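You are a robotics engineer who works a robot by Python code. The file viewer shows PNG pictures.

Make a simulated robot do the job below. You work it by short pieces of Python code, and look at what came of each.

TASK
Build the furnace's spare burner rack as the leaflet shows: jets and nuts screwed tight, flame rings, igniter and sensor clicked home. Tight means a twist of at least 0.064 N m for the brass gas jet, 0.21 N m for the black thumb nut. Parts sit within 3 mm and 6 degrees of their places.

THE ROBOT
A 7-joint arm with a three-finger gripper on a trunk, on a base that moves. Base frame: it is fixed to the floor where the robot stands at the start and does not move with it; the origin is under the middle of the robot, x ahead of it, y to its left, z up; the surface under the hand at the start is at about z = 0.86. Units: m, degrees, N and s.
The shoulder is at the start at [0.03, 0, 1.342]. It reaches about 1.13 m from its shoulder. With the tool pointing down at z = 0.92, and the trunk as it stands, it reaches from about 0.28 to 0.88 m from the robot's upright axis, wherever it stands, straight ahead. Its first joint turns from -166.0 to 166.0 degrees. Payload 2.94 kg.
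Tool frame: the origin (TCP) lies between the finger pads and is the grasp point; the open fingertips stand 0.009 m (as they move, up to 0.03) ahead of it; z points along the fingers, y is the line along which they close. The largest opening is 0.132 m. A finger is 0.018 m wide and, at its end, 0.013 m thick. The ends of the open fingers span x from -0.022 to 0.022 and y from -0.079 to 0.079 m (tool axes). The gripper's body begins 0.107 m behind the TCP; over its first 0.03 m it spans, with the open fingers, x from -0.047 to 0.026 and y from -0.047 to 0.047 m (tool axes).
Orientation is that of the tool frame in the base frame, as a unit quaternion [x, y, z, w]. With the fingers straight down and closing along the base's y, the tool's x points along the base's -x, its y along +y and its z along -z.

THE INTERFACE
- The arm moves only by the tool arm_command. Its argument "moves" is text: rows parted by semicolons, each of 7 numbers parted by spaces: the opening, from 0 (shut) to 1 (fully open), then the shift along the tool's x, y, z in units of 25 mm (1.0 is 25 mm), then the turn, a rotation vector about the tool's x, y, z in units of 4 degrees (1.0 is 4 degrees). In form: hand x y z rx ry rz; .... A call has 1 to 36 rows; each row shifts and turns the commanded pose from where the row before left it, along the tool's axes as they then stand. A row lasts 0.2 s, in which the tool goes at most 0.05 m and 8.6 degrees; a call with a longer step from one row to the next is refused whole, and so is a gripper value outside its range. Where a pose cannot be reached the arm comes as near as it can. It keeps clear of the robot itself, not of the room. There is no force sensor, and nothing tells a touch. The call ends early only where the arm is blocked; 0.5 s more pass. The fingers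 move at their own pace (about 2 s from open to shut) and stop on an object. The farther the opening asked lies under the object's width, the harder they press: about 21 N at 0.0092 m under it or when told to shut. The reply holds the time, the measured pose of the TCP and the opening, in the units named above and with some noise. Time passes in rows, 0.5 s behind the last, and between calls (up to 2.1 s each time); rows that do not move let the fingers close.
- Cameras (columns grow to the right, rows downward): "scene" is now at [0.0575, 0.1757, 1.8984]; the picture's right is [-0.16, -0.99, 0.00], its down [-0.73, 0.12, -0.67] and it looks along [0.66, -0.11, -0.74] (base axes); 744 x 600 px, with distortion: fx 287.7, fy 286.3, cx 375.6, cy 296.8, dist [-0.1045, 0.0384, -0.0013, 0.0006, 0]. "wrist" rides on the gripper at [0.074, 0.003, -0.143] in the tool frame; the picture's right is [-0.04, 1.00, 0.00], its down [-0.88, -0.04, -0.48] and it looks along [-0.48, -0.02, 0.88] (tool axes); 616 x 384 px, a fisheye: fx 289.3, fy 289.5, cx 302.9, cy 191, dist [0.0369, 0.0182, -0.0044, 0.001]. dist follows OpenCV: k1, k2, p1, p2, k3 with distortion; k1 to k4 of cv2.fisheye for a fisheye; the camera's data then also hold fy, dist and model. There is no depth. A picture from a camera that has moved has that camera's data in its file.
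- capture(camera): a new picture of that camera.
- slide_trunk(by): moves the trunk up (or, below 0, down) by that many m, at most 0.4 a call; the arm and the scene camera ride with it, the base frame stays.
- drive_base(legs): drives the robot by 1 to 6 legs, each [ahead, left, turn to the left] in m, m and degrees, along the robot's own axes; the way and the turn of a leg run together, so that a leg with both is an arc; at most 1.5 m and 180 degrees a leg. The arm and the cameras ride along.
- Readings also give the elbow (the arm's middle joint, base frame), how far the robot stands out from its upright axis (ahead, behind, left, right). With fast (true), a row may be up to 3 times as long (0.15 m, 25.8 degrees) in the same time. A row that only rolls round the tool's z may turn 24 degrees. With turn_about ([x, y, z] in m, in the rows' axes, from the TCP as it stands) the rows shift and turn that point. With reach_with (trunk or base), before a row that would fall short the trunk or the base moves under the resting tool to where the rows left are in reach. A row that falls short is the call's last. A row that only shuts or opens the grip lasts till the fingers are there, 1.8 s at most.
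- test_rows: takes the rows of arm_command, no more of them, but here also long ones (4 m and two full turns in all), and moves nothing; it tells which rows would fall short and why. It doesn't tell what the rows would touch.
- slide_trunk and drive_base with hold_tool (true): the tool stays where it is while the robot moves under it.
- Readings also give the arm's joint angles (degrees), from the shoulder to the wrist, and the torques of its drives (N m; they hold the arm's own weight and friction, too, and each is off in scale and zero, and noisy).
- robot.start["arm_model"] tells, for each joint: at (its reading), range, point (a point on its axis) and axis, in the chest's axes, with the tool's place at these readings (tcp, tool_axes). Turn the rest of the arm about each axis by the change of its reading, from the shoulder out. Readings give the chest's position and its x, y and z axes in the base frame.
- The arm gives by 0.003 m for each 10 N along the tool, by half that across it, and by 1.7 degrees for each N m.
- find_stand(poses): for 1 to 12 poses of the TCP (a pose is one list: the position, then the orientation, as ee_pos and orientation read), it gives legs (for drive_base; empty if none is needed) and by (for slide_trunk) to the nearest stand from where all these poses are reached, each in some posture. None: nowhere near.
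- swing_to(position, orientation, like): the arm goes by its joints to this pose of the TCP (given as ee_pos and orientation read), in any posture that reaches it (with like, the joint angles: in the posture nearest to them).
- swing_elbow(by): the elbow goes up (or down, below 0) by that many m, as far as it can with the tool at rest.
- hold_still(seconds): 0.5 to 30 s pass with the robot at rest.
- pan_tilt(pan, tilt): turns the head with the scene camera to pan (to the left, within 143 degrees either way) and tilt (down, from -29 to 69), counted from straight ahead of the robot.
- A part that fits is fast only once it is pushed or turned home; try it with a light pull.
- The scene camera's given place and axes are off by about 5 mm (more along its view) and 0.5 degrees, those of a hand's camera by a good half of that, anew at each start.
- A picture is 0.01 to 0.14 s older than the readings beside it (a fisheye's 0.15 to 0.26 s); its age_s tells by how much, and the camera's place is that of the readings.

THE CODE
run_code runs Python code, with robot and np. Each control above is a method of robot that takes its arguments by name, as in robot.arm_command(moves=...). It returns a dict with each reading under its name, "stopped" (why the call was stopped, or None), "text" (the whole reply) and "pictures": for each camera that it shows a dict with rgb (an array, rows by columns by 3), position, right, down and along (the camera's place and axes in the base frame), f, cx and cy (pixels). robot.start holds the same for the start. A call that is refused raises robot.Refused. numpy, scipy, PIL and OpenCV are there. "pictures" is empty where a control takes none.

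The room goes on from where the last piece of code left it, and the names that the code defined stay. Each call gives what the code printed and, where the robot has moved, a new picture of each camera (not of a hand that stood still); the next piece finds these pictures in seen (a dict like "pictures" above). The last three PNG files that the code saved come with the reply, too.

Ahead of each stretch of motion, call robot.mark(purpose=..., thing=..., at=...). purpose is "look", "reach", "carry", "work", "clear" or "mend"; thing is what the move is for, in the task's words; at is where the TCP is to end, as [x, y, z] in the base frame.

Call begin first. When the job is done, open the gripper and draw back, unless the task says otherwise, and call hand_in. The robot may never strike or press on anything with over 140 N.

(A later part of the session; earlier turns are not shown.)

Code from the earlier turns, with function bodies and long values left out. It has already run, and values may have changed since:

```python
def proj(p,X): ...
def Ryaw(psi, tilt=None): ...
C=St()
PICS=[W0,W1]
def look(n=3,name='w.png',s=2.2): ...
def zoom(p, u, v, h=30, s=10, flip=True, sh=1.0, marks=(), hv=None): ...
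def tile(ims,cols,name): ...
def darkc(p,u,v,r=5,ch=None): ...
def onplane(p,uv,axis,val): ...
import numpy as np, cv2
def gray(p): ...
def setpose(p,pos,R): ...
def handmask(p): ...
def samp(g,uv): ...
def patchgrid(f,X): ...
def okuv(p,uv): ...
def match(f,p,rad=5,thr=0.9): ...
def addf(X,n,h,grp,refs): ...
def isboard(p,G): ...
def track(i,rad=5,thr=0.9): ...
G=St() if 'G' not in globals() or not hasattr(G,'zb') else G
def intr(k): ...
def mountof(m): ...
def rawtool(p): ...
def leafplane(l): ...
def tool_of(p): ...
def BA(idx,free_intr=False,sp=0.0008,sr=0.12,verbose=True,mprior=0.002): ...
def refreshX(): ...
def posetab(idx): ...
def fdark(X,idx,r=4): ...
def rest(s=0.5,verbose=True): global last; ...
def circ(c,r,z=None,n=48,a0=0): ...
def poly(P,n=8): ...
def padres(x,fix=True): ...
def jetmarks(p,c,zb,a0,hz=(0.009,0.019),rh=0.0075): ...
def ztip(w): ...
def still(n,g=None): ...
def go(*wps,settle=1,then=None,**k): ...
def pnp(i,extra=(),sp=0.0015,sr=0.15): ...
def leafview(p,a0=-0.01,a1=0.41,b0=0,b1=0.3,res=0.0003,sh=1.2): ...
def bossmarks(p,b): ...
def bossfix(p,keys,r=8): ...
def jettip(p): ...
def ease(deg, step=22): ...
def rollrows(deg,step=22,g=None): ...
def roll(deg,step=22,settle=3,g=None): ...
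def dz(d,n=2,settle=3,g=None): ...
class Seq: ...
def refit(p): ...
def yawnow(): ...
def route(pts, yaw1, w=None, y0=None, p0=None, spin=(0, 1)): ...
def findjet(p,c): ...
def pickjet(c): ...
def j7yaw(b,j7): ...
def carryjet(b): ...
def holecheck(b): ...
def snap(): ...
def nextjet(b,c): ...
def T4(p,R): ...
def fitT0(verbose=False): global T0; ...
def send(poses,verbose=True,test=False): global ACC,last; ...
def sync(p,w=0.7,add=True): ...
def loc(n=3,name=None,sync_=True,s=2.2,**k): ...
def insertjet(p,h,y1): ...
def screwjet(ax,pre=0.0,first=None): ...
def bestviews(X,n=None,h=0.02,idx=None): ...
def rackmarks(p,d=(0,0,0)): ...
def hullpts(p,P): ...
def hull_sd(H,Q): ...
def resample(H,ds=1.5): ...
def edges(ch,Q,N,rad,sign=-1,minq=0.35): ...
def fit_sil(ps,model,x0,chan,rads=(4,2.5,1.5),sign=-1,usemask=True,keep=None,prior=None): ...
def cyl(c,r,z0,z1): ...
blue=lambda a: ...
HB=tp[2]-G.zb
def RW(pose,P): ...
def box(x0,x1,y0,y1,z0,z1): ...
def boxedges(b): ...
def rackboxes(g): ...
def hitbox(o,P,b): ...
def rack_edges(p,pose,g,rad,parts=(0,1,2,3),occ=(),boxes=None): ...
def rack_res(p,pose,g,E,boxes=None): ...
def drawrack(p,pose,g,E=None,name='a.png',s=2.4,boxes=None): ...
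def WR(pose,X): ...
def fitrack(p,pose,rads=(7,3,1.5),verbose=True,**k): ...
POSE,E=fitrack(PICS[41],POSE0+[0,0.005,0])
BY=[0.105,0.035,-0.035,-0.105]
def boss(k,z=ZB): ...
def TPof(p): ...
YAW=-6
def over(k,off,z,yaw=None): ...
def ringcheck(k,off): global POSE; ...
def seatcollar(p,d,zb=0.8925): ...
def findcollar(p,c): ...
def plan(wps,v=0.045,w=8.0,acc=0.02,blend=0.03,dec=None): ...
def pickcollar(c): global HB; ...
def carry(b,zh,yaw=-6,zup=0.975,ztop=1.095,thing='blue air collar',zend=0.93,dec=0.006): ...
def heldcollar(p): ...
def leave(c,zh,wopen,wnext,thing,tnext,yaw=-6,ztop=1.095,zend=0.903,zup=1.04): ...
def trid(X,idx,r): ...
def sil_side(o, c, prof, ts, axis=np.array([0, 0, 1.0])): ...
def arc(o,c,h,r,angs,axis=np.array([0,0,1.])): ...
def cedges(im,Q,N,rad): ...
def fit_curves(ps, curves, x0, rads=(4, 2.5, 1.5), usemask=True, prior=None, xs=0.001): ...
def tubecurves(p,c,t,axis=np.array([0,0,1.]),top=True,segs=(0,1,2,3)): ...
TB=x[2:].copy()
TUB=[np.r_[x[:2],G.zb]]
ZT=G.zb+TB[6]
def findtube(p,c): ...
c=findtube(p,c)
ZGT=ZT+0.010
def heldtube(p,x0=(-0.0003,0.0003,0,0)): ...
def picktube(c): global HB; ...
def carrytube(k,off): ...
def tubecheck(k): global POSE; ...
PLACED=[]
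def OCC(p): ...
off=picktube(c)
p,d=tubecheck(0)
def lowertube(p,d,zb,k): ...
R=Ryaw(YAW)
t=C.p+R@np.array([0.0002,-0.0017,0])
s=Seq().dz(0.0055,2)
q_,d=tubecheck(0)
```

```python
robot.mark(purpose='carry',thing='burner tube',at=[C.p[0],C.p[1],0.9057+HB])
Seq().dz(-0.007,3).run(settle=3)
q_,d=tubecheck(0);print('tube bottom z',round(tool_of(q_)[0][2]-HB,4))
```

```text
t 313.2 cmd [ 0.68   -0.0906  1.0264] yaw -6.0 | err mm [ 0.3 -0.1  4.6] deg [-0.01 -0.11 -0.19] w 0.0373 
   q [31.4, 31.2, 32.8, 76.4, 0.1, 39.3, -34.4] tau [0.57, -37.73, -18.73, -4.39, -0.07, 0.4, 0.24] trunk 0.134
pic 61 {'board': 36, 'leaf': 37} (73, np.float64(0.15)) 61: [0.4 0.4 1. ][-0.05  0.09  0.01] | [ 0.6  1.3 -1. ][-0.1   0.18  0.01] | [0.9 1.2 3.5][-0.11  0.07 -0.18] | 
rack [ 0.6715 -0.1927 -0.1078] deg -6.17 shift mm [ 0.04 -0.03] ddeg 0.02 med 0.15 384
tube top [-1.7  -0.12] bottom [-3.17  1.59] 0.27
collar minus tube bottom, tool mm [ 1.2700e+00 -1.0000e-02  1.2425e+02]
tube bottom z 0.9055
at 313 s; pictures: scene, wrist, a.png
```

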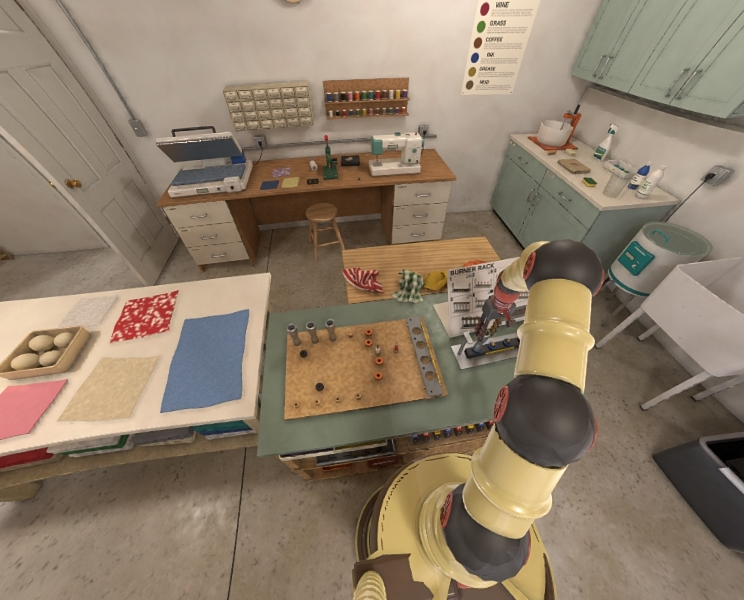

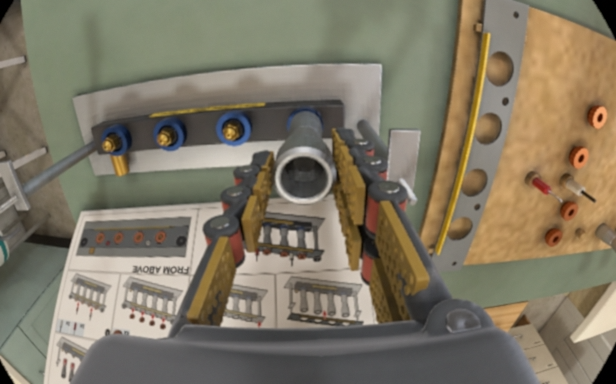

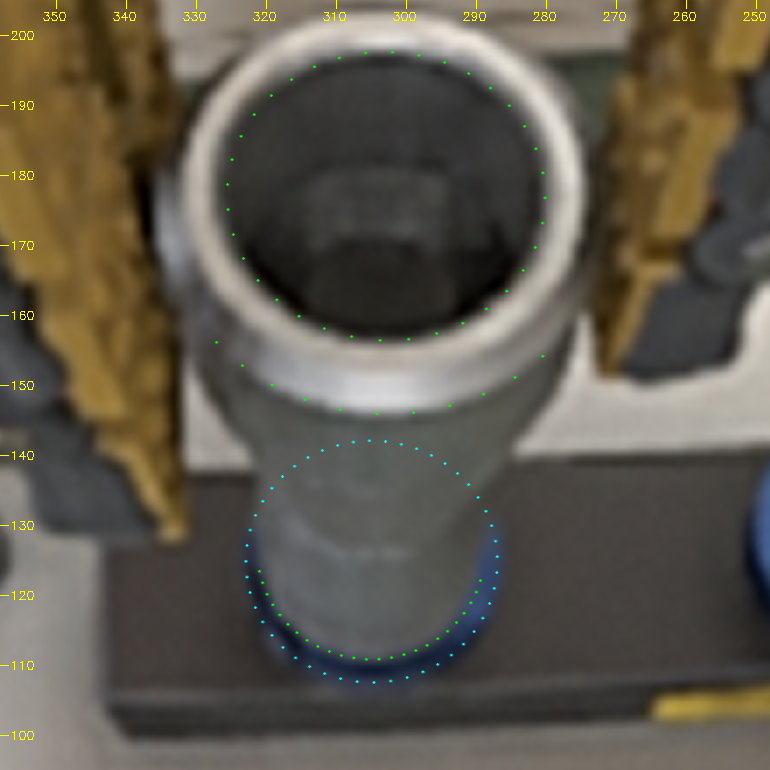

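```python
PLACED.append(0)
def leavetube(c):
    b=C.p.copy()
    robot.mark(purpose='clear',thing='burner tube',at=[b[0],b[1],1.1])
    s=Seq().dz(0.001).grip(0.052)
    robot.mark(purpose='reach',thing='burner tube',at=[c[0],c[1],ZGT])
    wp=route([(b[0],b[1],1.105),(0.74,0.09,1.115),(c[0],c[1],1.10),(c[0],c[1],1.05)],-9.5)
    wp=[wp[0]]+[(a,b_,0.056) for a,b_,_ in wp[1:]]
    s.path(wp,blend=0.035,acc=0.012,dec=0.007).run(settle=6)
    p=loc(3,None,sync=False);sync(p,0.5);return findtube(p,c)
sync(q_,0.0,add=False)
c=leavetube(TUB[1])
```

```text
tool [ 0.6809 -0.0894  1.03  ] resid mm [-0.5  1.2  2.4] deg [-0.11  0.07 -0.18]
t 320.3 cmd [0.9358 0.4435 1.05  ] yaw -9.5 | err mm [-0.7  1.   1.8] deg [0.12 0.1  0.21] w 0.0558 
   q [-18.3, 45.9, 22.9, 57.9, 0.2, 52.9, 18.3] tau [0.28, -47.75, -21.87, -5.57, 0.18, 0.21, 0.15] trunk 0.134
pic 62 {'board': 23} (23, np.float64(0.37)) 62: [1.  0.9 1.6][-0.08  0.04  0.12] | [ 0.5  0.3 -0.4][-0.08  0.02 -0.08] | [-0.2  1.3  1.4][0.05 0.13 0.13] | 
  tool [0.9356 0.4448 1.0514] resid mm [-0.1  1.2  1.3] deg [0.04 0.14 0.12]
tube [0.9359 0.4436 0.8698] 0.32 shift [0.1 0.1 0. ]
at 320 s; pictures: scene, wrist, a.png
```

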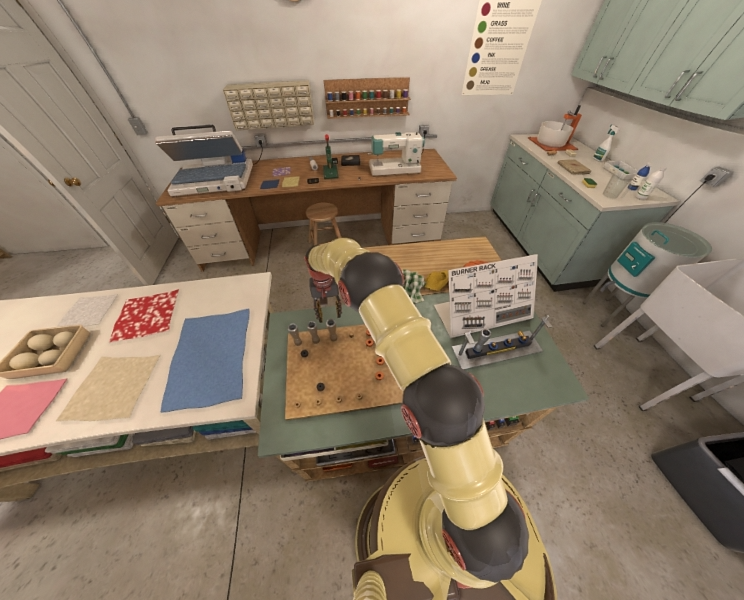

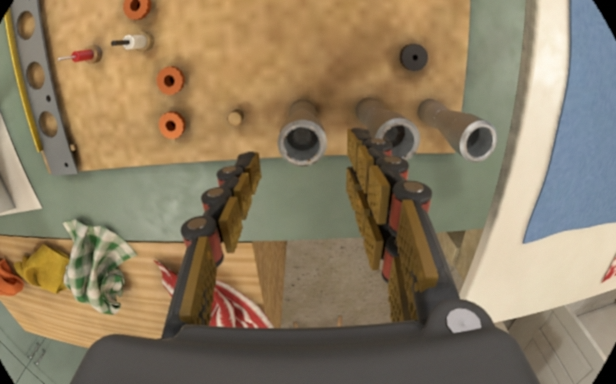

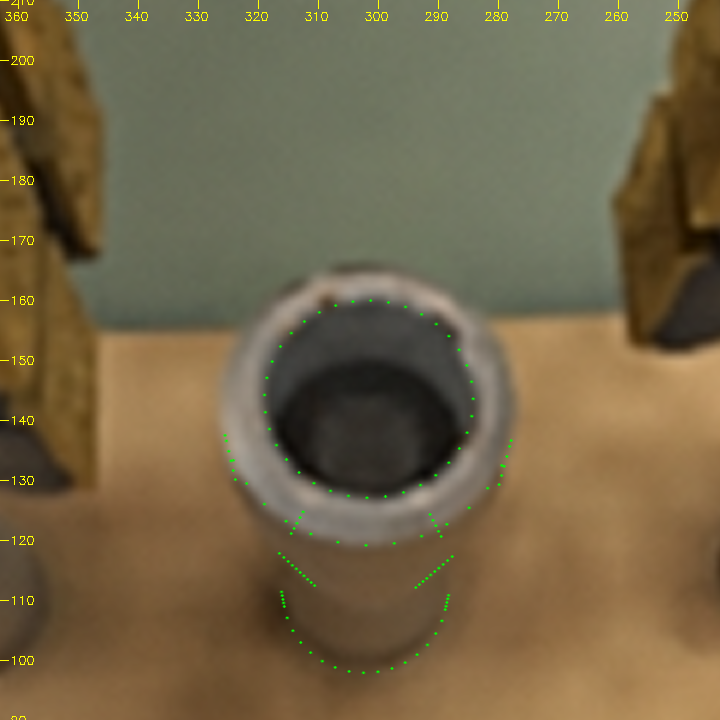

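```python
def carrytube(k,off,bias=(0,0)):
    b=np.array(over(k,off,0))-[bias[0],bias[1],0];robot.mark(purpose='carry',thing='burner tube',at=[b[0],b[1],0.9057+HB])
    wp=route([(C.p[0],C.p[1],1.055),(C.p[0]-0.06,C.p[1]-0.03,1.125),(0.72,0.08,1.185),(b[0],b[1],1.185),(b[0],b[1],0.9255+HB)],YAW,spin=(0.1,.9))
    Seq().path(wp,acc=0.014,dec=0.006,blend=0.035).run(settle=6)
off=picktube(c+[0.0006,0,0])
sync(PICS[-1],0.0)
carrytube(1,off,(-0.0007,0.001))
p,d=tubecheck(1)
```

```text
t 322.9 cmd [0.9365 0.4436 0.994 ] yaw -9.5 | err mm [ 1.2 -1.  -0.2] deg [ 0.02  0.23 -0.14] w 0.0368 
   q [-18.3, 50.7, 23.9, 55.8, 0.2, 49.4, 18.6] tau [0.99, -48.83, -21.5, -5.43, 0.09, 0.3, 0.16] trunk 0.134
pic 63 {'board': 21} (21, np.float64(0.34)) 63: [ 0.5 -0.9  2.6][-0.11  0.06 -0.07] | [-2.   0.1 -0.4][-0.08 -0.   -0.03] | [-0.9 -0.9 -0.6][-0.07  0.23 -0.17] | 
HB 0.12355235940985965
tube top [-0.34  0.4 ] bottom [-0.86  0.82] 0.28
  tool [0.9357 0.4427 0.9934] resid mm [-0.9 -0.3  0. ] deg [-0.07  0.22 -0.17]
t 330.1 cmd [ 0.675  -0.1596  1.0491] yaw -6.0 | err mm [-0.   1.2  1.3] deg [ 0.24  0.22 -0.31] w 0.0368 
   q [36.2, 35.4, 29.2, 70.1, 0.1, 45.3, -39.1] tau [0.68, -42.42, -21.36, -5.66, 0.09, 0.42, 0.04] trunk 0.134
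pic 64 {'board': 38, 'leaf': 15} (53, np.float64(0.21)) 64: [ 1.1 -0.4  0.9][0.03 0.02 0.08] | [-1.3 -0.4 -1. ][-0.04  0.03 -0.07] | [-1.3  0.8  0.4][ 0.2   0.25 -0.38] | 
rack [ 0.6714 -0.1926 -0.1078] deg -6.17 shift mm [-0.06  0.05] ddeg 0.00 med 0.15 376
tube top [-0.2   0.34] bottom [-0.66  0.72] 0.25
collar minus tube bottom, tool mm [-1.4200e+00 -4.0000e-02  1.4372e+02]
at 330 s; pictures: scene, wrist, a.png
```

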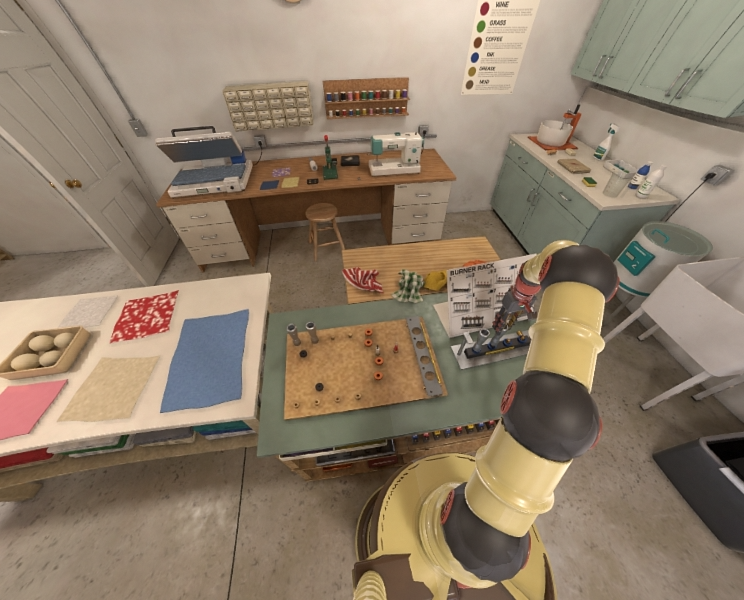

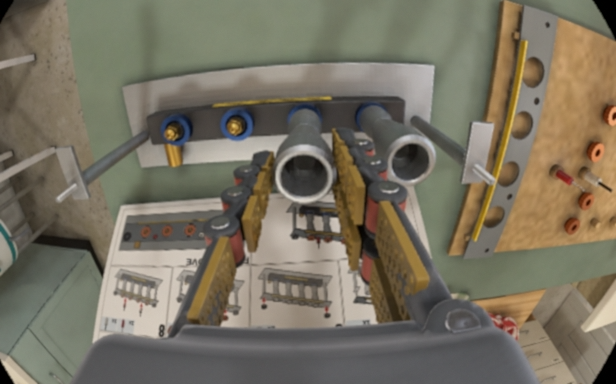

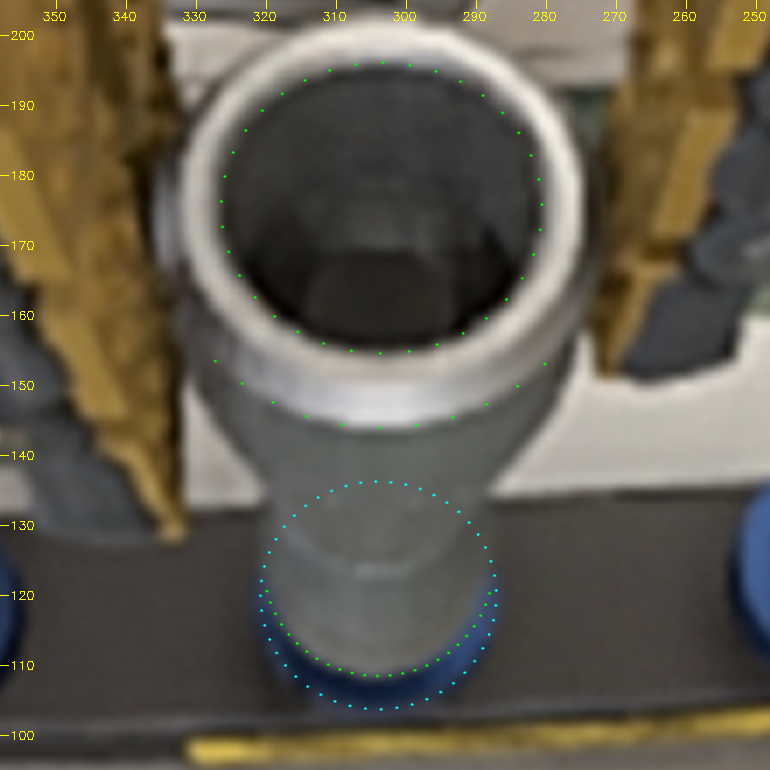

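```python
q_,d=lowertube(p,d+[0.0002,0,0],0.9047,1)
```

```text
tool [ 0.6737 -0.1588  1.0494] resid mm [-1.2  0.8  0.3] deg [ 0.2   0.24 -0.36]
t 332.0 cmd [ 0.6749 -0.159   1.0283] yaw -6.0 | err mm [ 1.2 -2.1  5.5] deg [ 0.24  0.22 -0.31] w 0.0368 
   q [36.2, 37.7, 29.1, 68.5, 0.3, 44.9, -39.2] tau [0.5, -32.89, -15.52, -2.79, 0.01, -0.22, 0.1] trunk 0.134
pic 65 {'board': 36, 'leaf': 15} (51, np.float64(0.18)) 65: [-0.1  1.   1.9][0.04 0.01 0.09] | [0.3 0.5 0.2][ 0.04 -0.03 -0.07] | [ 1.5 -1.6  5.8][ 0.28  0.19 -0.38] | 
rack [ 0.6715 -0.1928 -0.1077] deg -6.17 shift mm [ 0.08 -0.11] ddeg 0.00 med 0.18 375
tube top [-2.36 -0.49] bottom [0.78 3.33] 0.15
collar minus tube bottom, tool mm [  0.16  -1.45 128.33]
tube bottom z 0.9105
at 332 s; pictures: scene, wrist, a.png
```

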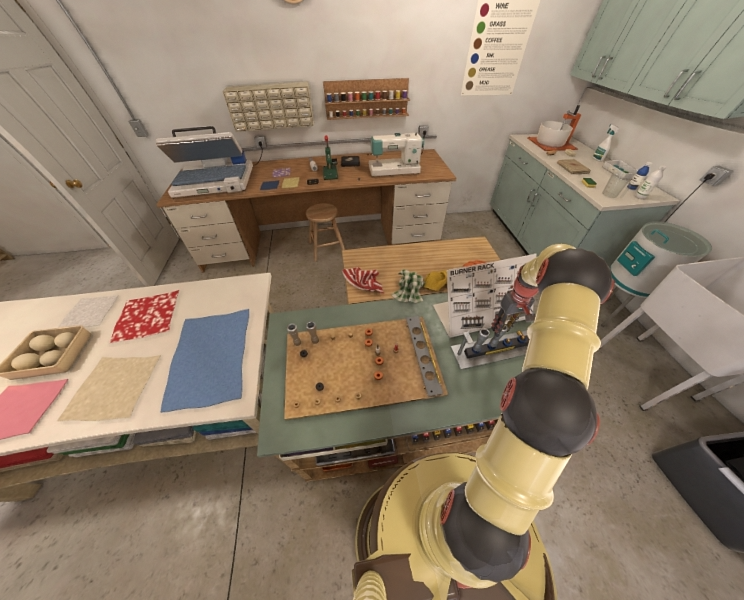

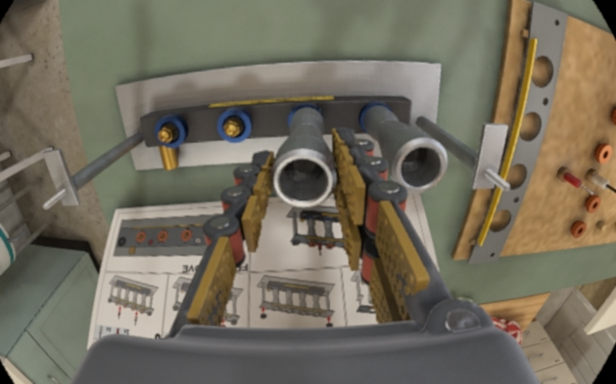

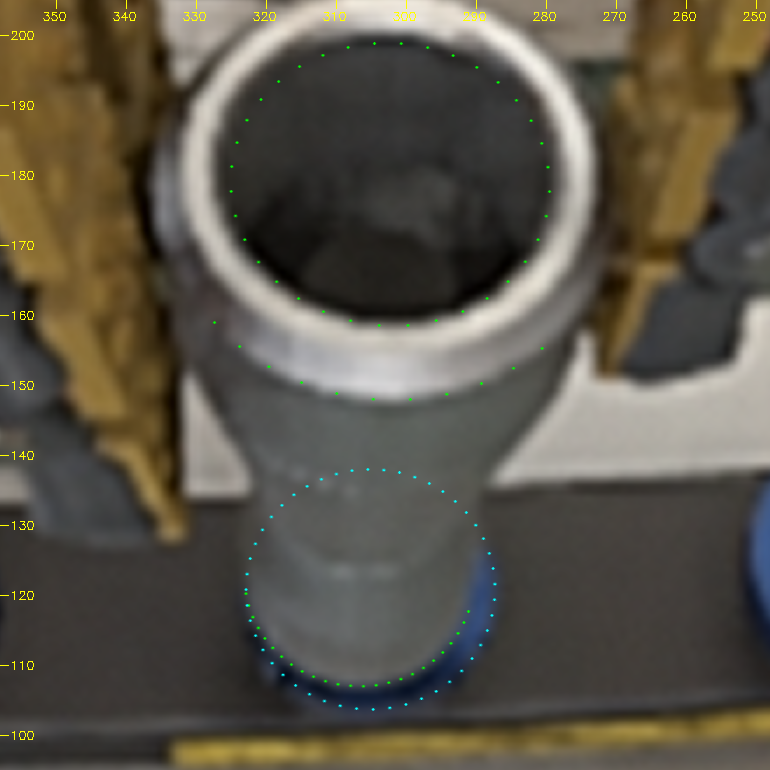

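```python
robot.mark(purpose='mend',thing='burner tube',at=[C.p[0],C.p[1],C.p[2]+0.008])
Seq().dz(0.0075,3).run(settle=5)
p=loc(4,None,sync=False);POSE,E=fitrack(p,POSE,rads=(3,1.5),occ=OCC(p))
ims=[zoom(PICS[j],304,125,26,14,sh=1.5) for j in (60,64,p['i'])]
for k in range(3): ims[k]=np.clip((ims[k].astype(float)-20)*2.2,0,255).astype(np.uint8)
tile(ims,3,'a.png')
```

```text
t 333.7 cmd [ 0.6749 -0.159   1.0358] yaw -6.0 | err mm [ 0.9 -0.3 -0.4] deg [ 0.01  0.11 -0.19] w 0.0368 
   q [36.1, 36.6, 29.6, 69.6, 0.0, 44.0, -38.9] tau [-0.04, -42.06, -19.45, -4.68, 0.18, 0.8, 0.23] trunk 0.134
pic 66 {'board': 35, 'leaf': 15} (50, np.float64(0.21)) 66: [-0.7  1.3  1.9][0.03 0.02 0.13] | [-0.7  0.7 -1.3][-0.07  0.05 -0.15] | [ 0.3  0.4 -1.7][-0.06  0.16 -0.34] | 
rack [ 0.6715 -0.1928 -0.1076] deg -6.16 shift mm [ 0.02 -0.05] ddeg 0.01 med 0.15 371
at 334 s; pictures: scene, wrist
```

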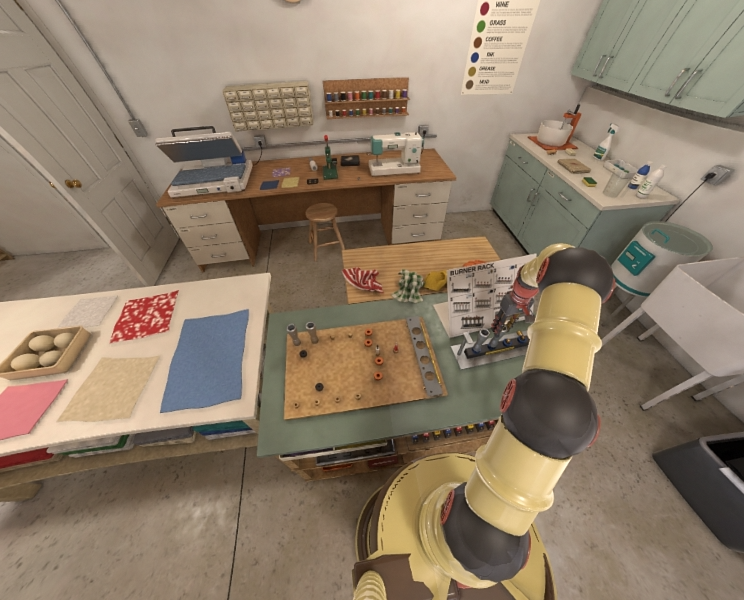

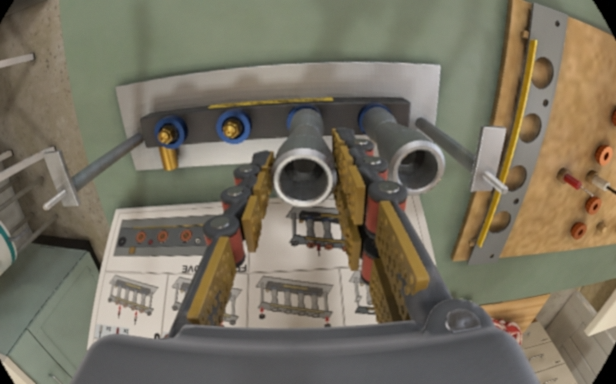

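```python
ims=[zoom(PICS[j],304,125,26,11,sh=1.5) for j in (60,64,66)]
for k in range(3): ims[k]=np.clip((ims[k].astype(float)-20)*2.2,0,255).astype(np.uint8)
tile(ims,3,'a.png')
def heldtube(p,x0=None,freez=False):
    T=TPof(p)
    if x0 is None: x0=(-0.0003,0.0003,0,0,HB)
    def cur(p_,x):
        a=np.array([x[2],x[3],-1.]);top=np.array([x[0],x[1],x[4]-TB[6]]);c=top-a/np.linalg.norm(a)*TB[6];o=p_['position']
        return [arc(o,c,0.0005,TB[0],np.linspace(-100,100,41),a),arc(o,c,TB[6],TB[7],np.linspace(0,350,36),a),arc(o,c,TB[6]-.002,TB[5],np.linspace(-45,45,11),a)]
    z0=x0[4]
    x,e,E=fit_curves([T],cur,x0,rads=(4,2,1.5),usemask=False,xs=[1e-3,1e-3,1e-2,1e-2,1e-3],prior=lambda x:np.array([(x[4]-z0)/(0.01 if freez else 1e-5)]))
    bot=np.array([x[0]-x[2]*TB[6],x[1]-x[3]*TB[6],0]);print('tube top',(x[:2]*1e3).round(2),'bottom',(bot[:2]*1e3).round(2),'z',x[4].round(4),e)
    return bot,x,proj(T,np.concatenate(cur(T,x)))
for j in (58,60,64,66): heldtube(PICS[j],(-0.001,0.0003,0,0,0.122),True)
```

```text
tube top [-0.06  0.23] bottom [-1.99  1.38] z 0.1203 0.27
tube top [0.37 0.19] bottom [-1.61  0.89] z 0.1192 0.46
tube top [1.76 0.41] bottom [0.49 0.71] z 0.118 0.28
tube top [2.37 0.1 ] bottom [2.08 2.6 ] z 0.1115 0.32
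at 334 s; pictures: a.png
```

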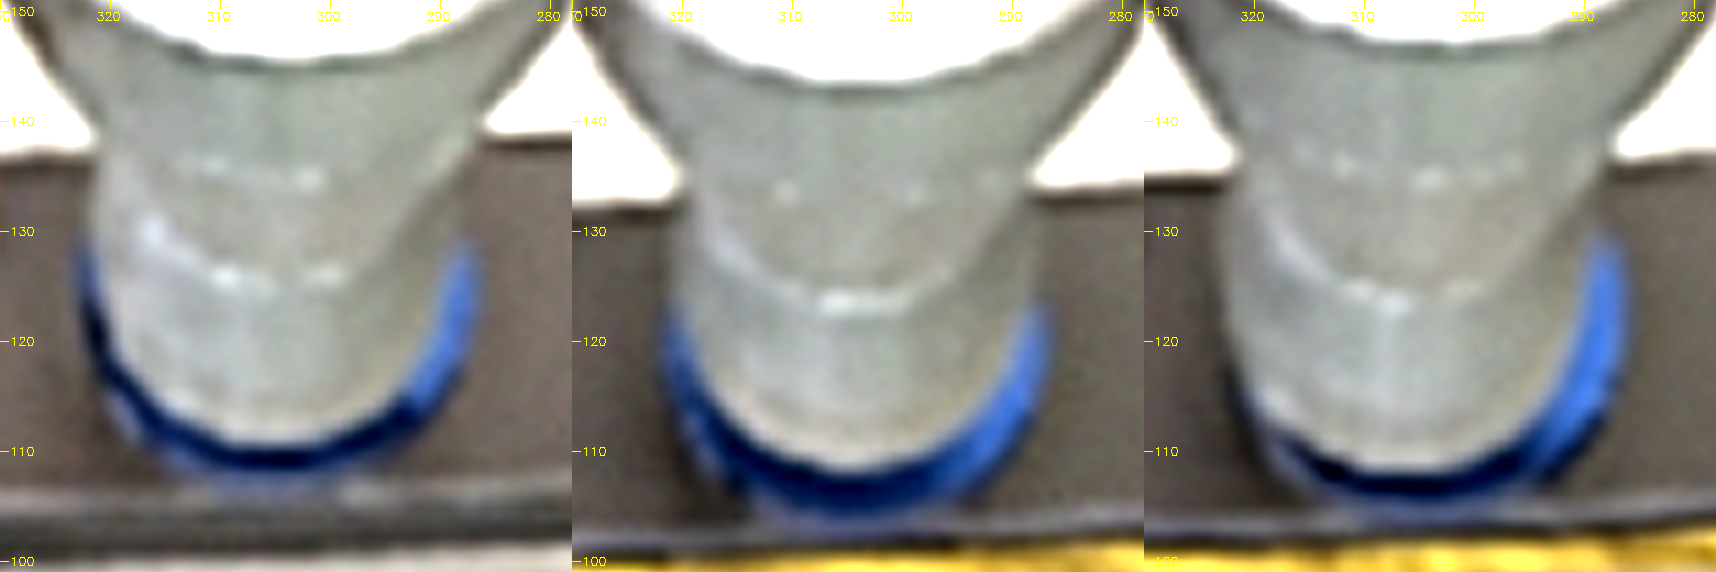

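```python
HB=0.1186
def tubed(p,k):
    tp,tR=tool_of(p);off,x,mk=heldtube(p,(-0.001,0.0003,0,0,HB));d=tR.T@(boss(k,0.9057)-tp)-off;print('  d',(d*1e3).round(2),'bottom z',round(tp[2]-HB,4));return d
d=tubed(p,1)
for j,hb,k in ((58,.1244,0),(59,.1244,0),(60,.1244,0),(61,.1244,0),(64,.1236,1)):
    HB=hb;tubed(PICS[j],k)
HB=0.1186
R=Ryaw(YAW);t=C.p+R@np.array([d[0]-0.0005,d[1],0])
s=Seq().dz(0.0015,1);s.p=np.array([t[0],t[1],s.p[2]]);s.add().run(settle=5)
q_,d=tubecheck(1);print('tube bottom z',round(tool_of(q_)[0][2]-HB,4))
```

```text
tube top [-0.26 -0.2 ] bottom [0.64 2.97] z 0.1186 0.26
  d [ -1.06  -2.25 128.4 ] bottom z 0.9155
tube top [-1.73 -0.23] bottom [-2.88  1.4 ] z 0.1244 0.19
  d [ -1.39   0.38 145.52] bottom z 0.9268
tube top [-1.84  0.03] bottom [-2.45  1.87] z 0.1244 0.31
  d [  0.2   -2.08 133.29] bottom z 0.9146
tube top [-1.7  -0.25] bottom [-2.91  1.24] z 0.1244 0.27
  d [-6.0000e-02  2.3000e-01  1.2993e+02] bottom z 0.9112
tube top [-1.69 -0.12] bottom [-3.11  1.47] z 0.1244 0.24
  d [  1.17   0.   124.26] bottom z 0.9056
tube top [-0.23  0.33] bottom [-0.73  0.85] z 0.1236 0.23
  d [ -1.47  -0.32 143.72] bottom z 0.9258
t 335.2 cmd [ 0.6762 -0.1614  1.0373] yaw -6.0 | err mm [-0.3  0.2 -1.5] deg [ 0.24  0.22 -0.31] w 0.0368 
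   q [36.2, 37.0, 29.2, 69.1, 0.2, 44.8, -39.1] tau [0.9, -43.23, -21.12, -5.71, 0.16, 0.39, 0.12] trunk 0.134
pic 67 {'board': 35, 'leaf': 14} (49, np.float64(0.15)) 67: [0.3 0.1 1.4][0.04 0.01 0.13] | [0.6 0.5 0.4][-0.05  0.04 -0.05] | [ 0.3  0.7 -1. ][ 0.19  0.26 -0.36] | 
rack [ 0.6715 -0.1928 -0.1082] deg -6.20 shift mm [-0.    0.06] ddeg -0.04 med 0.18 378
tube top [-0.25 -0.17] bottom [0.8  2.63] z 0.1186 0.33
collar minus tube bottom, tool mm [ 8.0000e-02 -4.3000e-01  1.3053e+02]
tube bottom z 0.9176
at 335 s; pictures: scene, wrist, a.png
```

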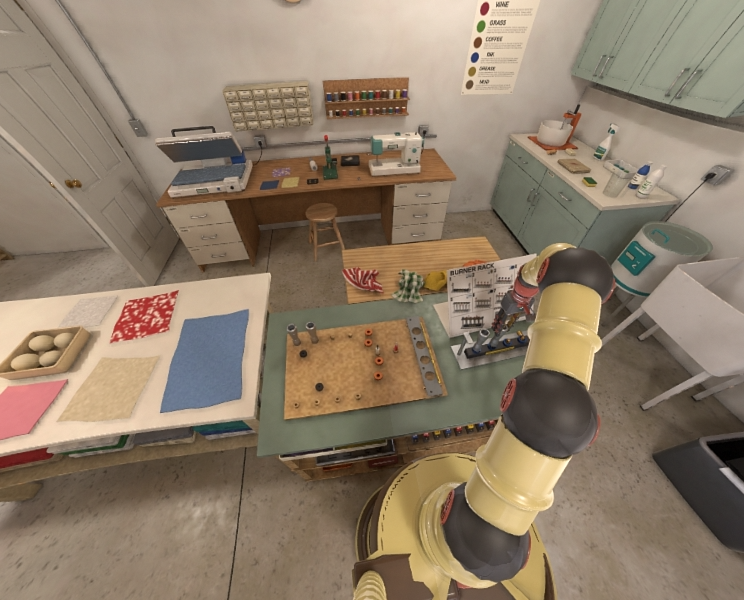

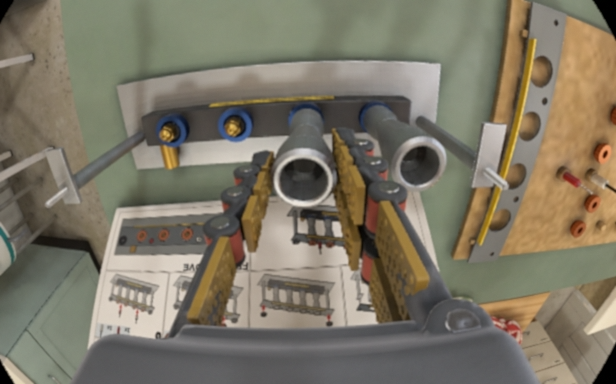

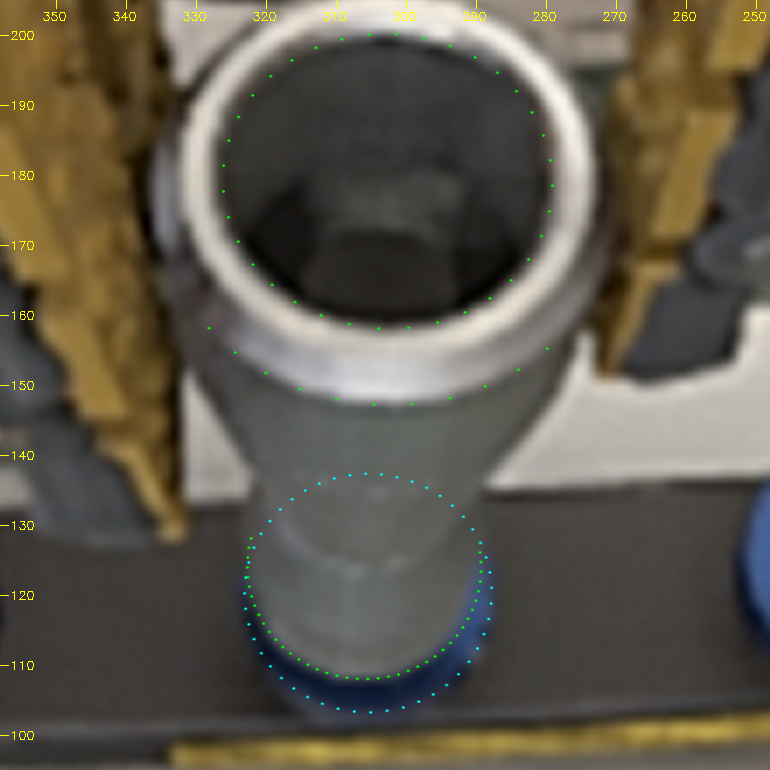

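```python
t=C.p+R@np.array([-0.0002,-0.0006,0])
s=Seq();s.p=t.copy();s.add().dz(-0.0075,5).run(settle=4)
q_,d=tubecheck(1);print('tube bottom z',round(tool_of(q_)[0][2]-HB,4))
```

```text
t 337.3 cmd [ 0.6763 -0.162   1.0298] yaw -6.0 | err mm [ 0.8 -1.6 -0.5] deg [ 0.36  0.21 -0.31] w 0.0368 
   q [36.2, 37.7, 29.2, 68.6, 0.2, 44.5, -39.2] tau [-0.57, -43.45, -21.51, -5.75, 0.27, 0.41, 0.29] trunk 0.134
pic 68 {'board': 34, 'leaf': 16} (50, np.float64(0.18)) 68: [0.1 1.6 0.9][-0.03  0.05  0.04] | [-0.2  1.7  0.3][-0.17  0.04 -0.05] | [ 0.6  0.1 -0.1][ 0.19  0.25 -0.36] | 
rack [ 0.6715 -0.1927 -0.108 ] deg -6.19 shift mm [-0.06  0.01] ddeg 0.01 med 0.18 374
tube top [-0.28  0.01] bottom [0.87 2.61] z 0.1186 0.24
collar minus tube bottom, tool mm [  0.63   0.76 123.92]
tube bottom z 0.911
at 337 s; pictures: scene, wrist, a.png
```

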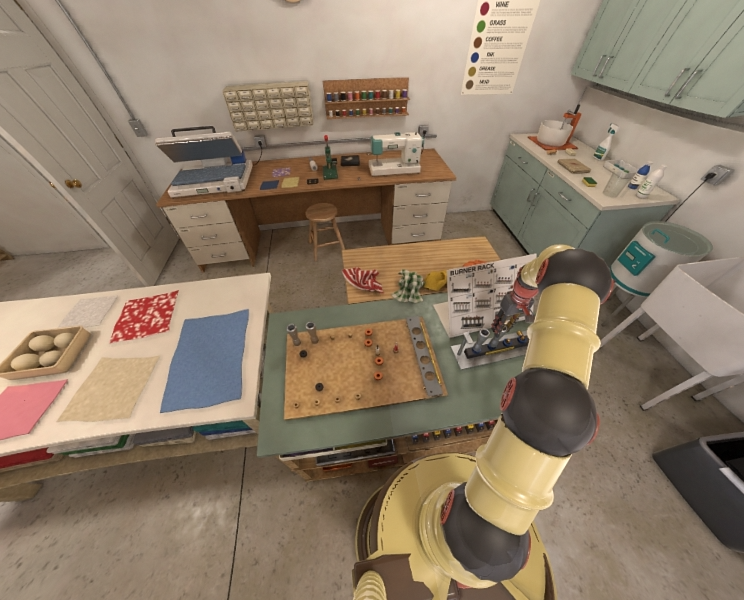

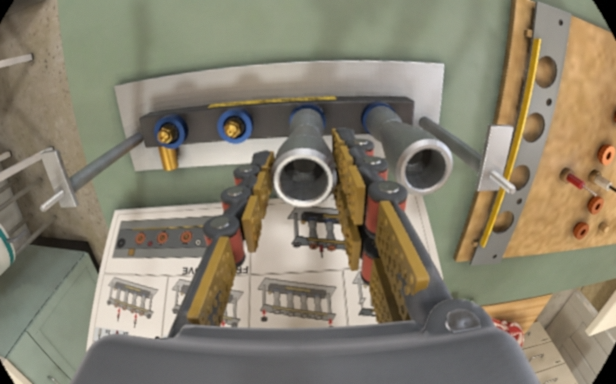

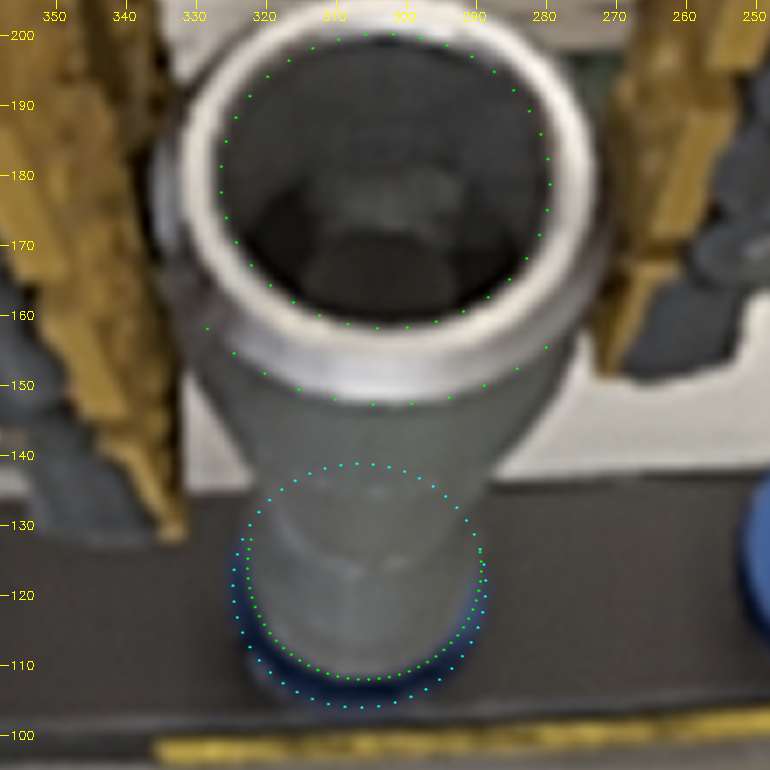

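```python
robot.mark(purpose='carry',thing='burner tube',at=[C.p[0],C.p[1],0.9057+HB])
s=Seq();s.p=s.p+R@np.array([0.0002,0.0003,0]);s.dz(-0.0068,4).run(settle=3)
q_,d=tubecheck(1);print('tube bottom z',round(tool_of(q_)[0][2]-HB,4))
```

```text
t 338.9 cmd [ 0.6762 -0.1617  1.023 ] yaw -6.0 | err mm [ 0.7 -0.6  2.6] deg [ 0.24  0.22 -0.31] w 0.0368 
   q [36.2, 38.1, 29.3, 68.5, 0.1, 44.1, -39.1] tau [1.15, -41.29, -18.28, -4.22, 0.1, 0.1, 0.19] trunk 0.134
pic 69 {'board': 31, 'leaf': 13} (44, np.float64(0.16)) 69: [-0.4  0.1  0.3][0.01 0.08 0.1 ] | [-0.6  0.9 -0.5][-0.11  0.08 -0.06] | [0.2 0.3 2.2][ 0.13  0.3  -0.37] | 
rack [ 0.6714 -0.1926 -0.1079] deg -6.18 shift mm [-0.03  0.11] ddeg 0.01 med 0.18 377
tube top [-0.26 -0.16] bottom [0.65 2.49] z 0.1186 0.29
collar minus tube bottom, tool mm [  0.23   0.7  119.42]
tube bottom z 0.9065
at 339 s; pictures: scene, wrist, a.png
```

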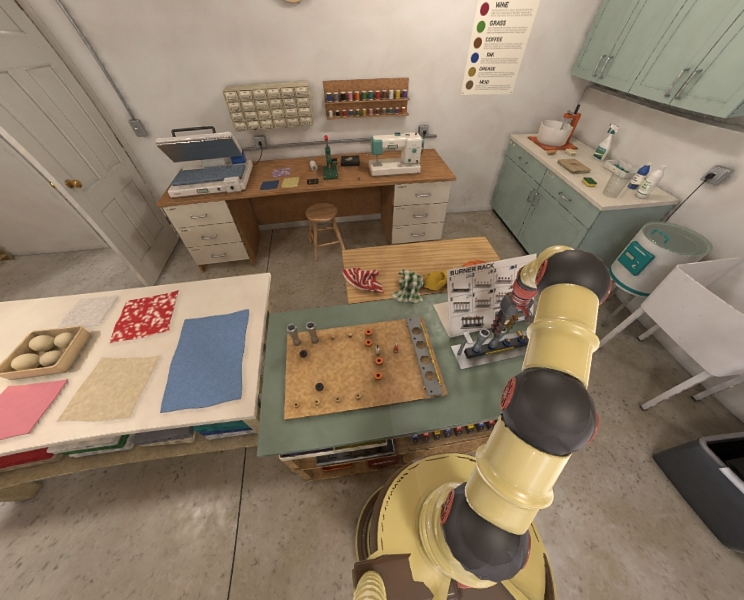

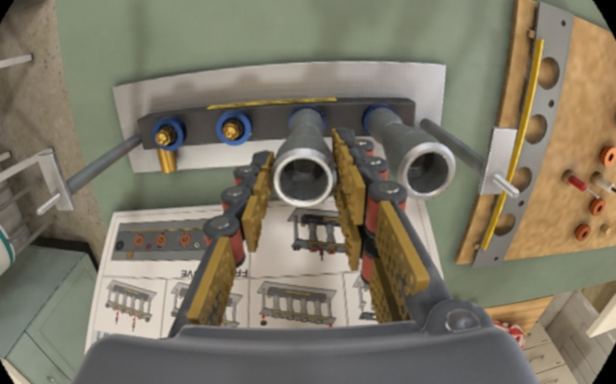

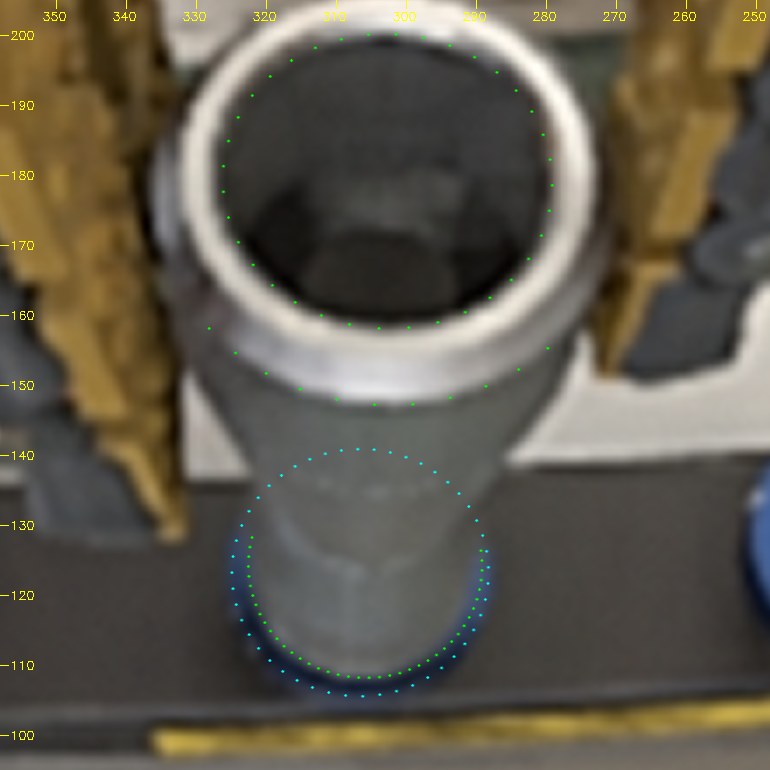

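```python
PLACED.append(1)
sync(q_,0.0,add=False)
c=leavetube(TUB[2])
```

```text
tool [ 0.6763 -0.1614  1.0251] resid mm [-1.1  1.1  2.5] deg [ 0.13  0.3  -0.37]
t 347.0 cmd [0.9483 0.5174 1.05  ] yaw -9.5 | err mm [-0.3 -0.6  1.2] deg [ 0.11 -0.01  0.1 ] w 0.0557 
   q [-23.5, 51.2, 19.9, 51.8, 0.3, 56.7, 23.7] tau [0.78, -48.64, -21.91, -7.3, 0.16, 0.29, 0.11] trunk 0.134
pic 70 {'board': 28} (28, np.float64(0.24)) 70: [-0.9  0.1 -0. ][-0.1   0.08  0.02] | [ 0.7  0.6 -2. ][-0.06  0.19 -0.14] | [ 0.4 -0.1 -0.8][ 0.06  0.18 -0.05] | 
  tool [0.9487 0.5174 1.0492] resid mm [ 0.4 -0.1 -0.7] deg [ 0.06  0.17 -0.04]
tube [0.9479 0.517  0.8698] 0.32 shift [-0.4 -0.4  0. ]
at 347 s; pictures: scene, wrist, a.png
```

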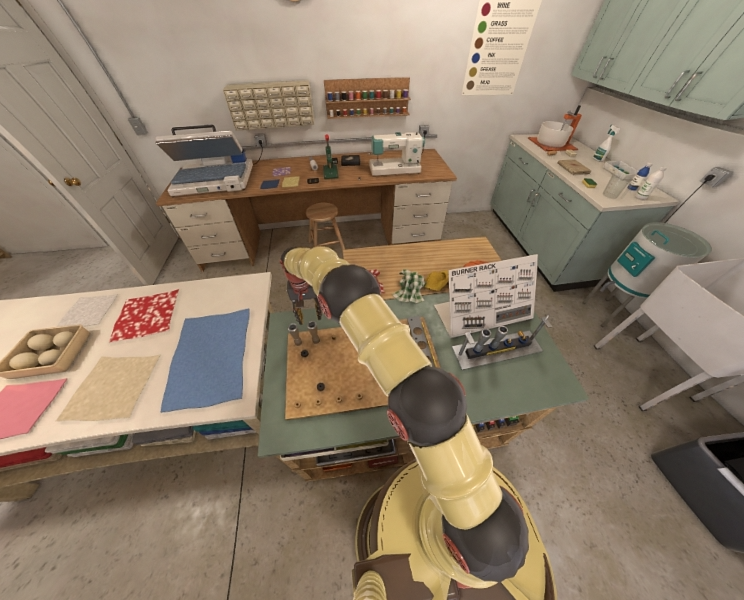

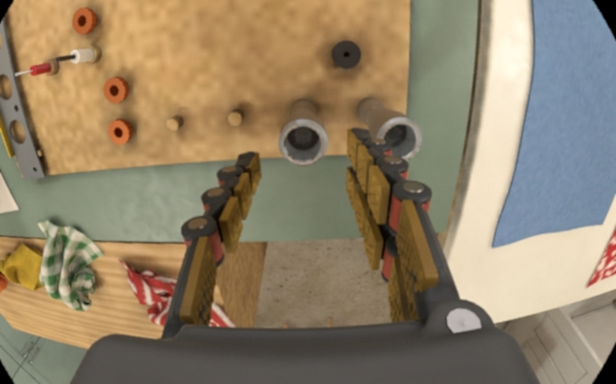

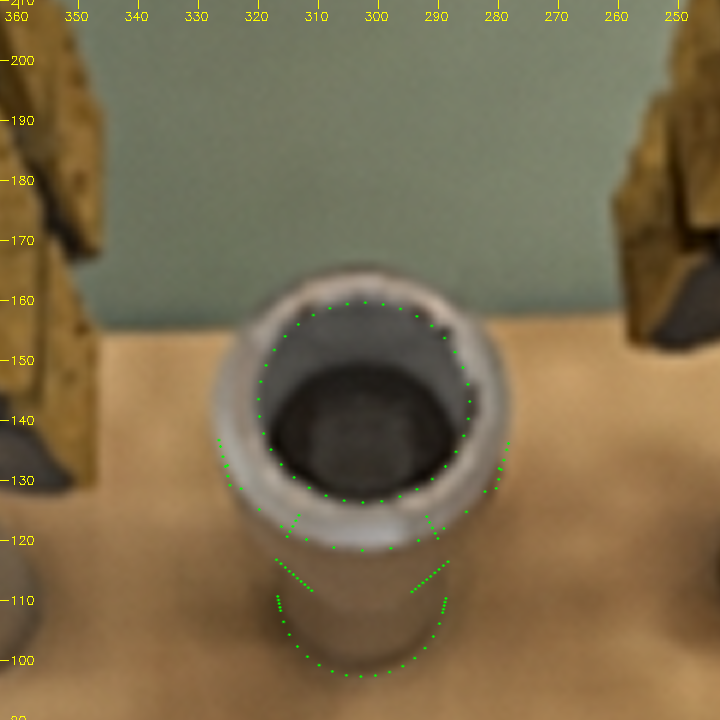

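```python
off=picktube(c+[0.0007,0,0])
sync(PICS[-1],0.0)
carrytube(2,off,(-0.001,0.001))
p,d=tubecheck(2)
```

```text
t 349.9 cmd [0.9486 0.517  0.994 ] yaw -9.5 | err mm [ 1.4 -1.7  0.1] deg [-0.13 -0.22 -0.02] w 0.0373 
   q [-23.6, 55.7, 20.7, 50.0, -0.1, 53.1, 24.0] tau [0.81, -49.98, -21.76, -6.95, 0.17, 0.3, 0.02] trunk 0.134
pic 71 {'board': 19} (19, np.float64(0.21)) 71: [-0.8 -0.3  0.8][0.04 0.1  0.02] | [0.9 1.1 0.1][-0.13  0.26 -0.12] | [ 2.3 -0.6  0.2][-0.26  0.04 -0.14] | 
HB 0.12438027058256462
tube top [1.79 0.17] bottom [1.41 0.43] z 0.1244 0.18
  tool [0.9509 0.5164 0.9942] resid mm [ 2.3 -0.6 -0.1] deg [-0.26  0.04 -0.12]
t 357.8 cmd [ 0.67   -0.229   1.0499] yaw -6.0 | err mm [-0.4  0.4  0.5] deg [ 0.12  0.11 -0.31] w 0.0373 
   q [40.3, 42.6, 25.1, 61.6, 0.2, 50.6, -43.2] tau [0.8, -46.34, -21.67, -6.4, 0.12, 0.35, 0.05] trunk 0.134
pic 72 {'board': 26, 'leaf': 9} (35, np.float64(0.21)) 72: [-0.3 -1.1  1. ][ 0.04  0.06 -0.04] | [-0.1  0.3 -0.6][ 0.03  0.04 -0.03] | [-0.5  0.8 -0.1][ 0.15  0.15 -0.34] | 
rack [ 0.6712 -0.193  -0.1083] deg -6.21 shift mm [-0.24 -0.37] ddeg -0.02 med 0.22 329
tube top [1.9  0.02] bottom [1.47 0.42] z 0.1244 0.29
collar minus tube bottom, tool mm [  0.25  -0.54 144.07]
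at 358 s; pictures: scene, wrist, a.png
```

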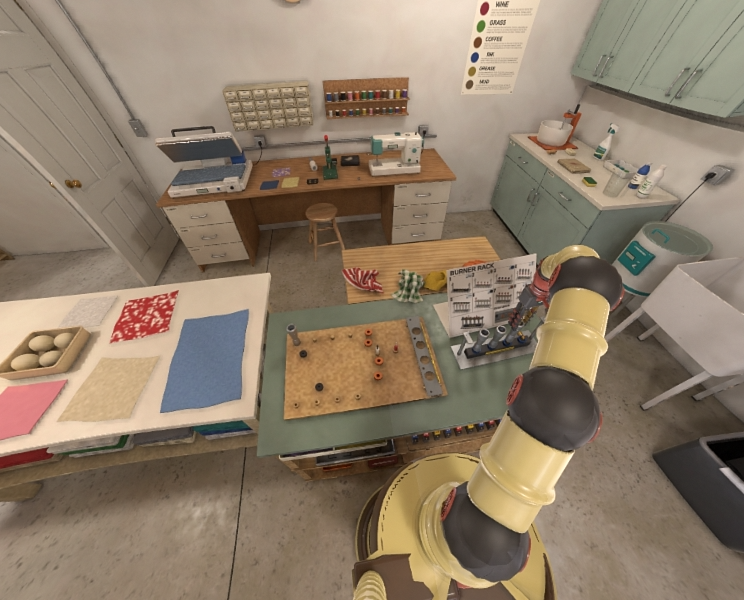

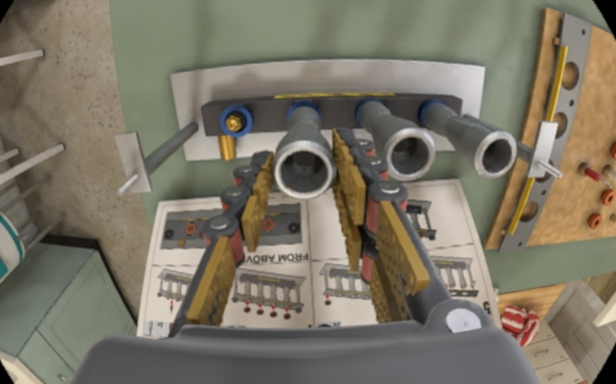

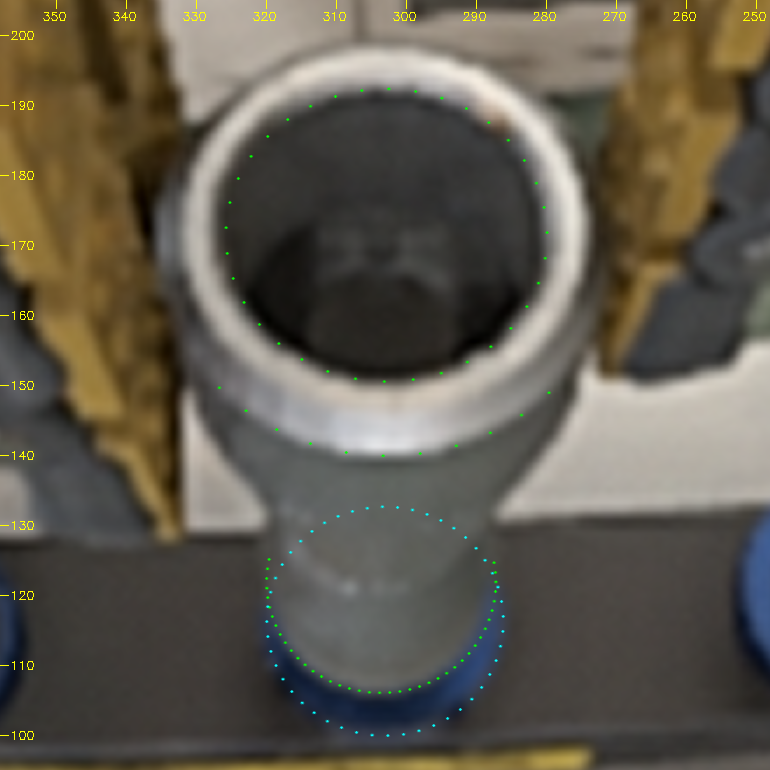

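```python
def tubestage(d,dzz,k,n):
    s=Seq();s.p=s.p+R@np.array([d[0]-0.0004,d[1]-0.0004,0]);s.dz(dzz,n).run(settle=4)
    q_,d=tubecheck(k);zb_=tool_of(q_)[0][2]-HB;print('tube bottom z',round(zb_,4));return q_,d,zb_
q_,d,zb_=tubestage(d,0.9115-(tool_of(p)[0][2]-HB),2,6)
```

```text
t 359.9 cmd [ 0.6701 -0.23    1.036 ] yaw -6.0 | err mm [-0.5 -0.1  1.7] deg [ 0.12  0.11 -0.31] w 0.0373 
   q [40.4, 43.9, 25.3, 60.9, 0.2, 49.8, -43.4] tau [0.65, -46.41, -21.71, -6.72, 0.03, 0.31, 0.19] trunk 0.134
pic 73 {'board': 22, 'leaf': 9} (31, np.float64(0.22)) 73: [ 0.2 -0.1  0.9][0.01 0.02 0.12] | [ 0.   0.6 -1.4][0.03 0.03 0.03] | [-0.4  0.4  0.3][ 0.15  0.14 -0.27] | 
rack [ 0.6714 -0.1931 -0.1077] deg -6.17 shift mm [ 0.23 -0.1 ] ddeg 0.04 med 0.21 341
tube top [1.91 0.05] bottom [1.4  0.37] z 0.1244 0.31
collar minus tube bottom, tool mm [  0.41   0.73 130.65]
tube bottom z 0.912
at 360 s; pictures: scene, wrist, a.png
```

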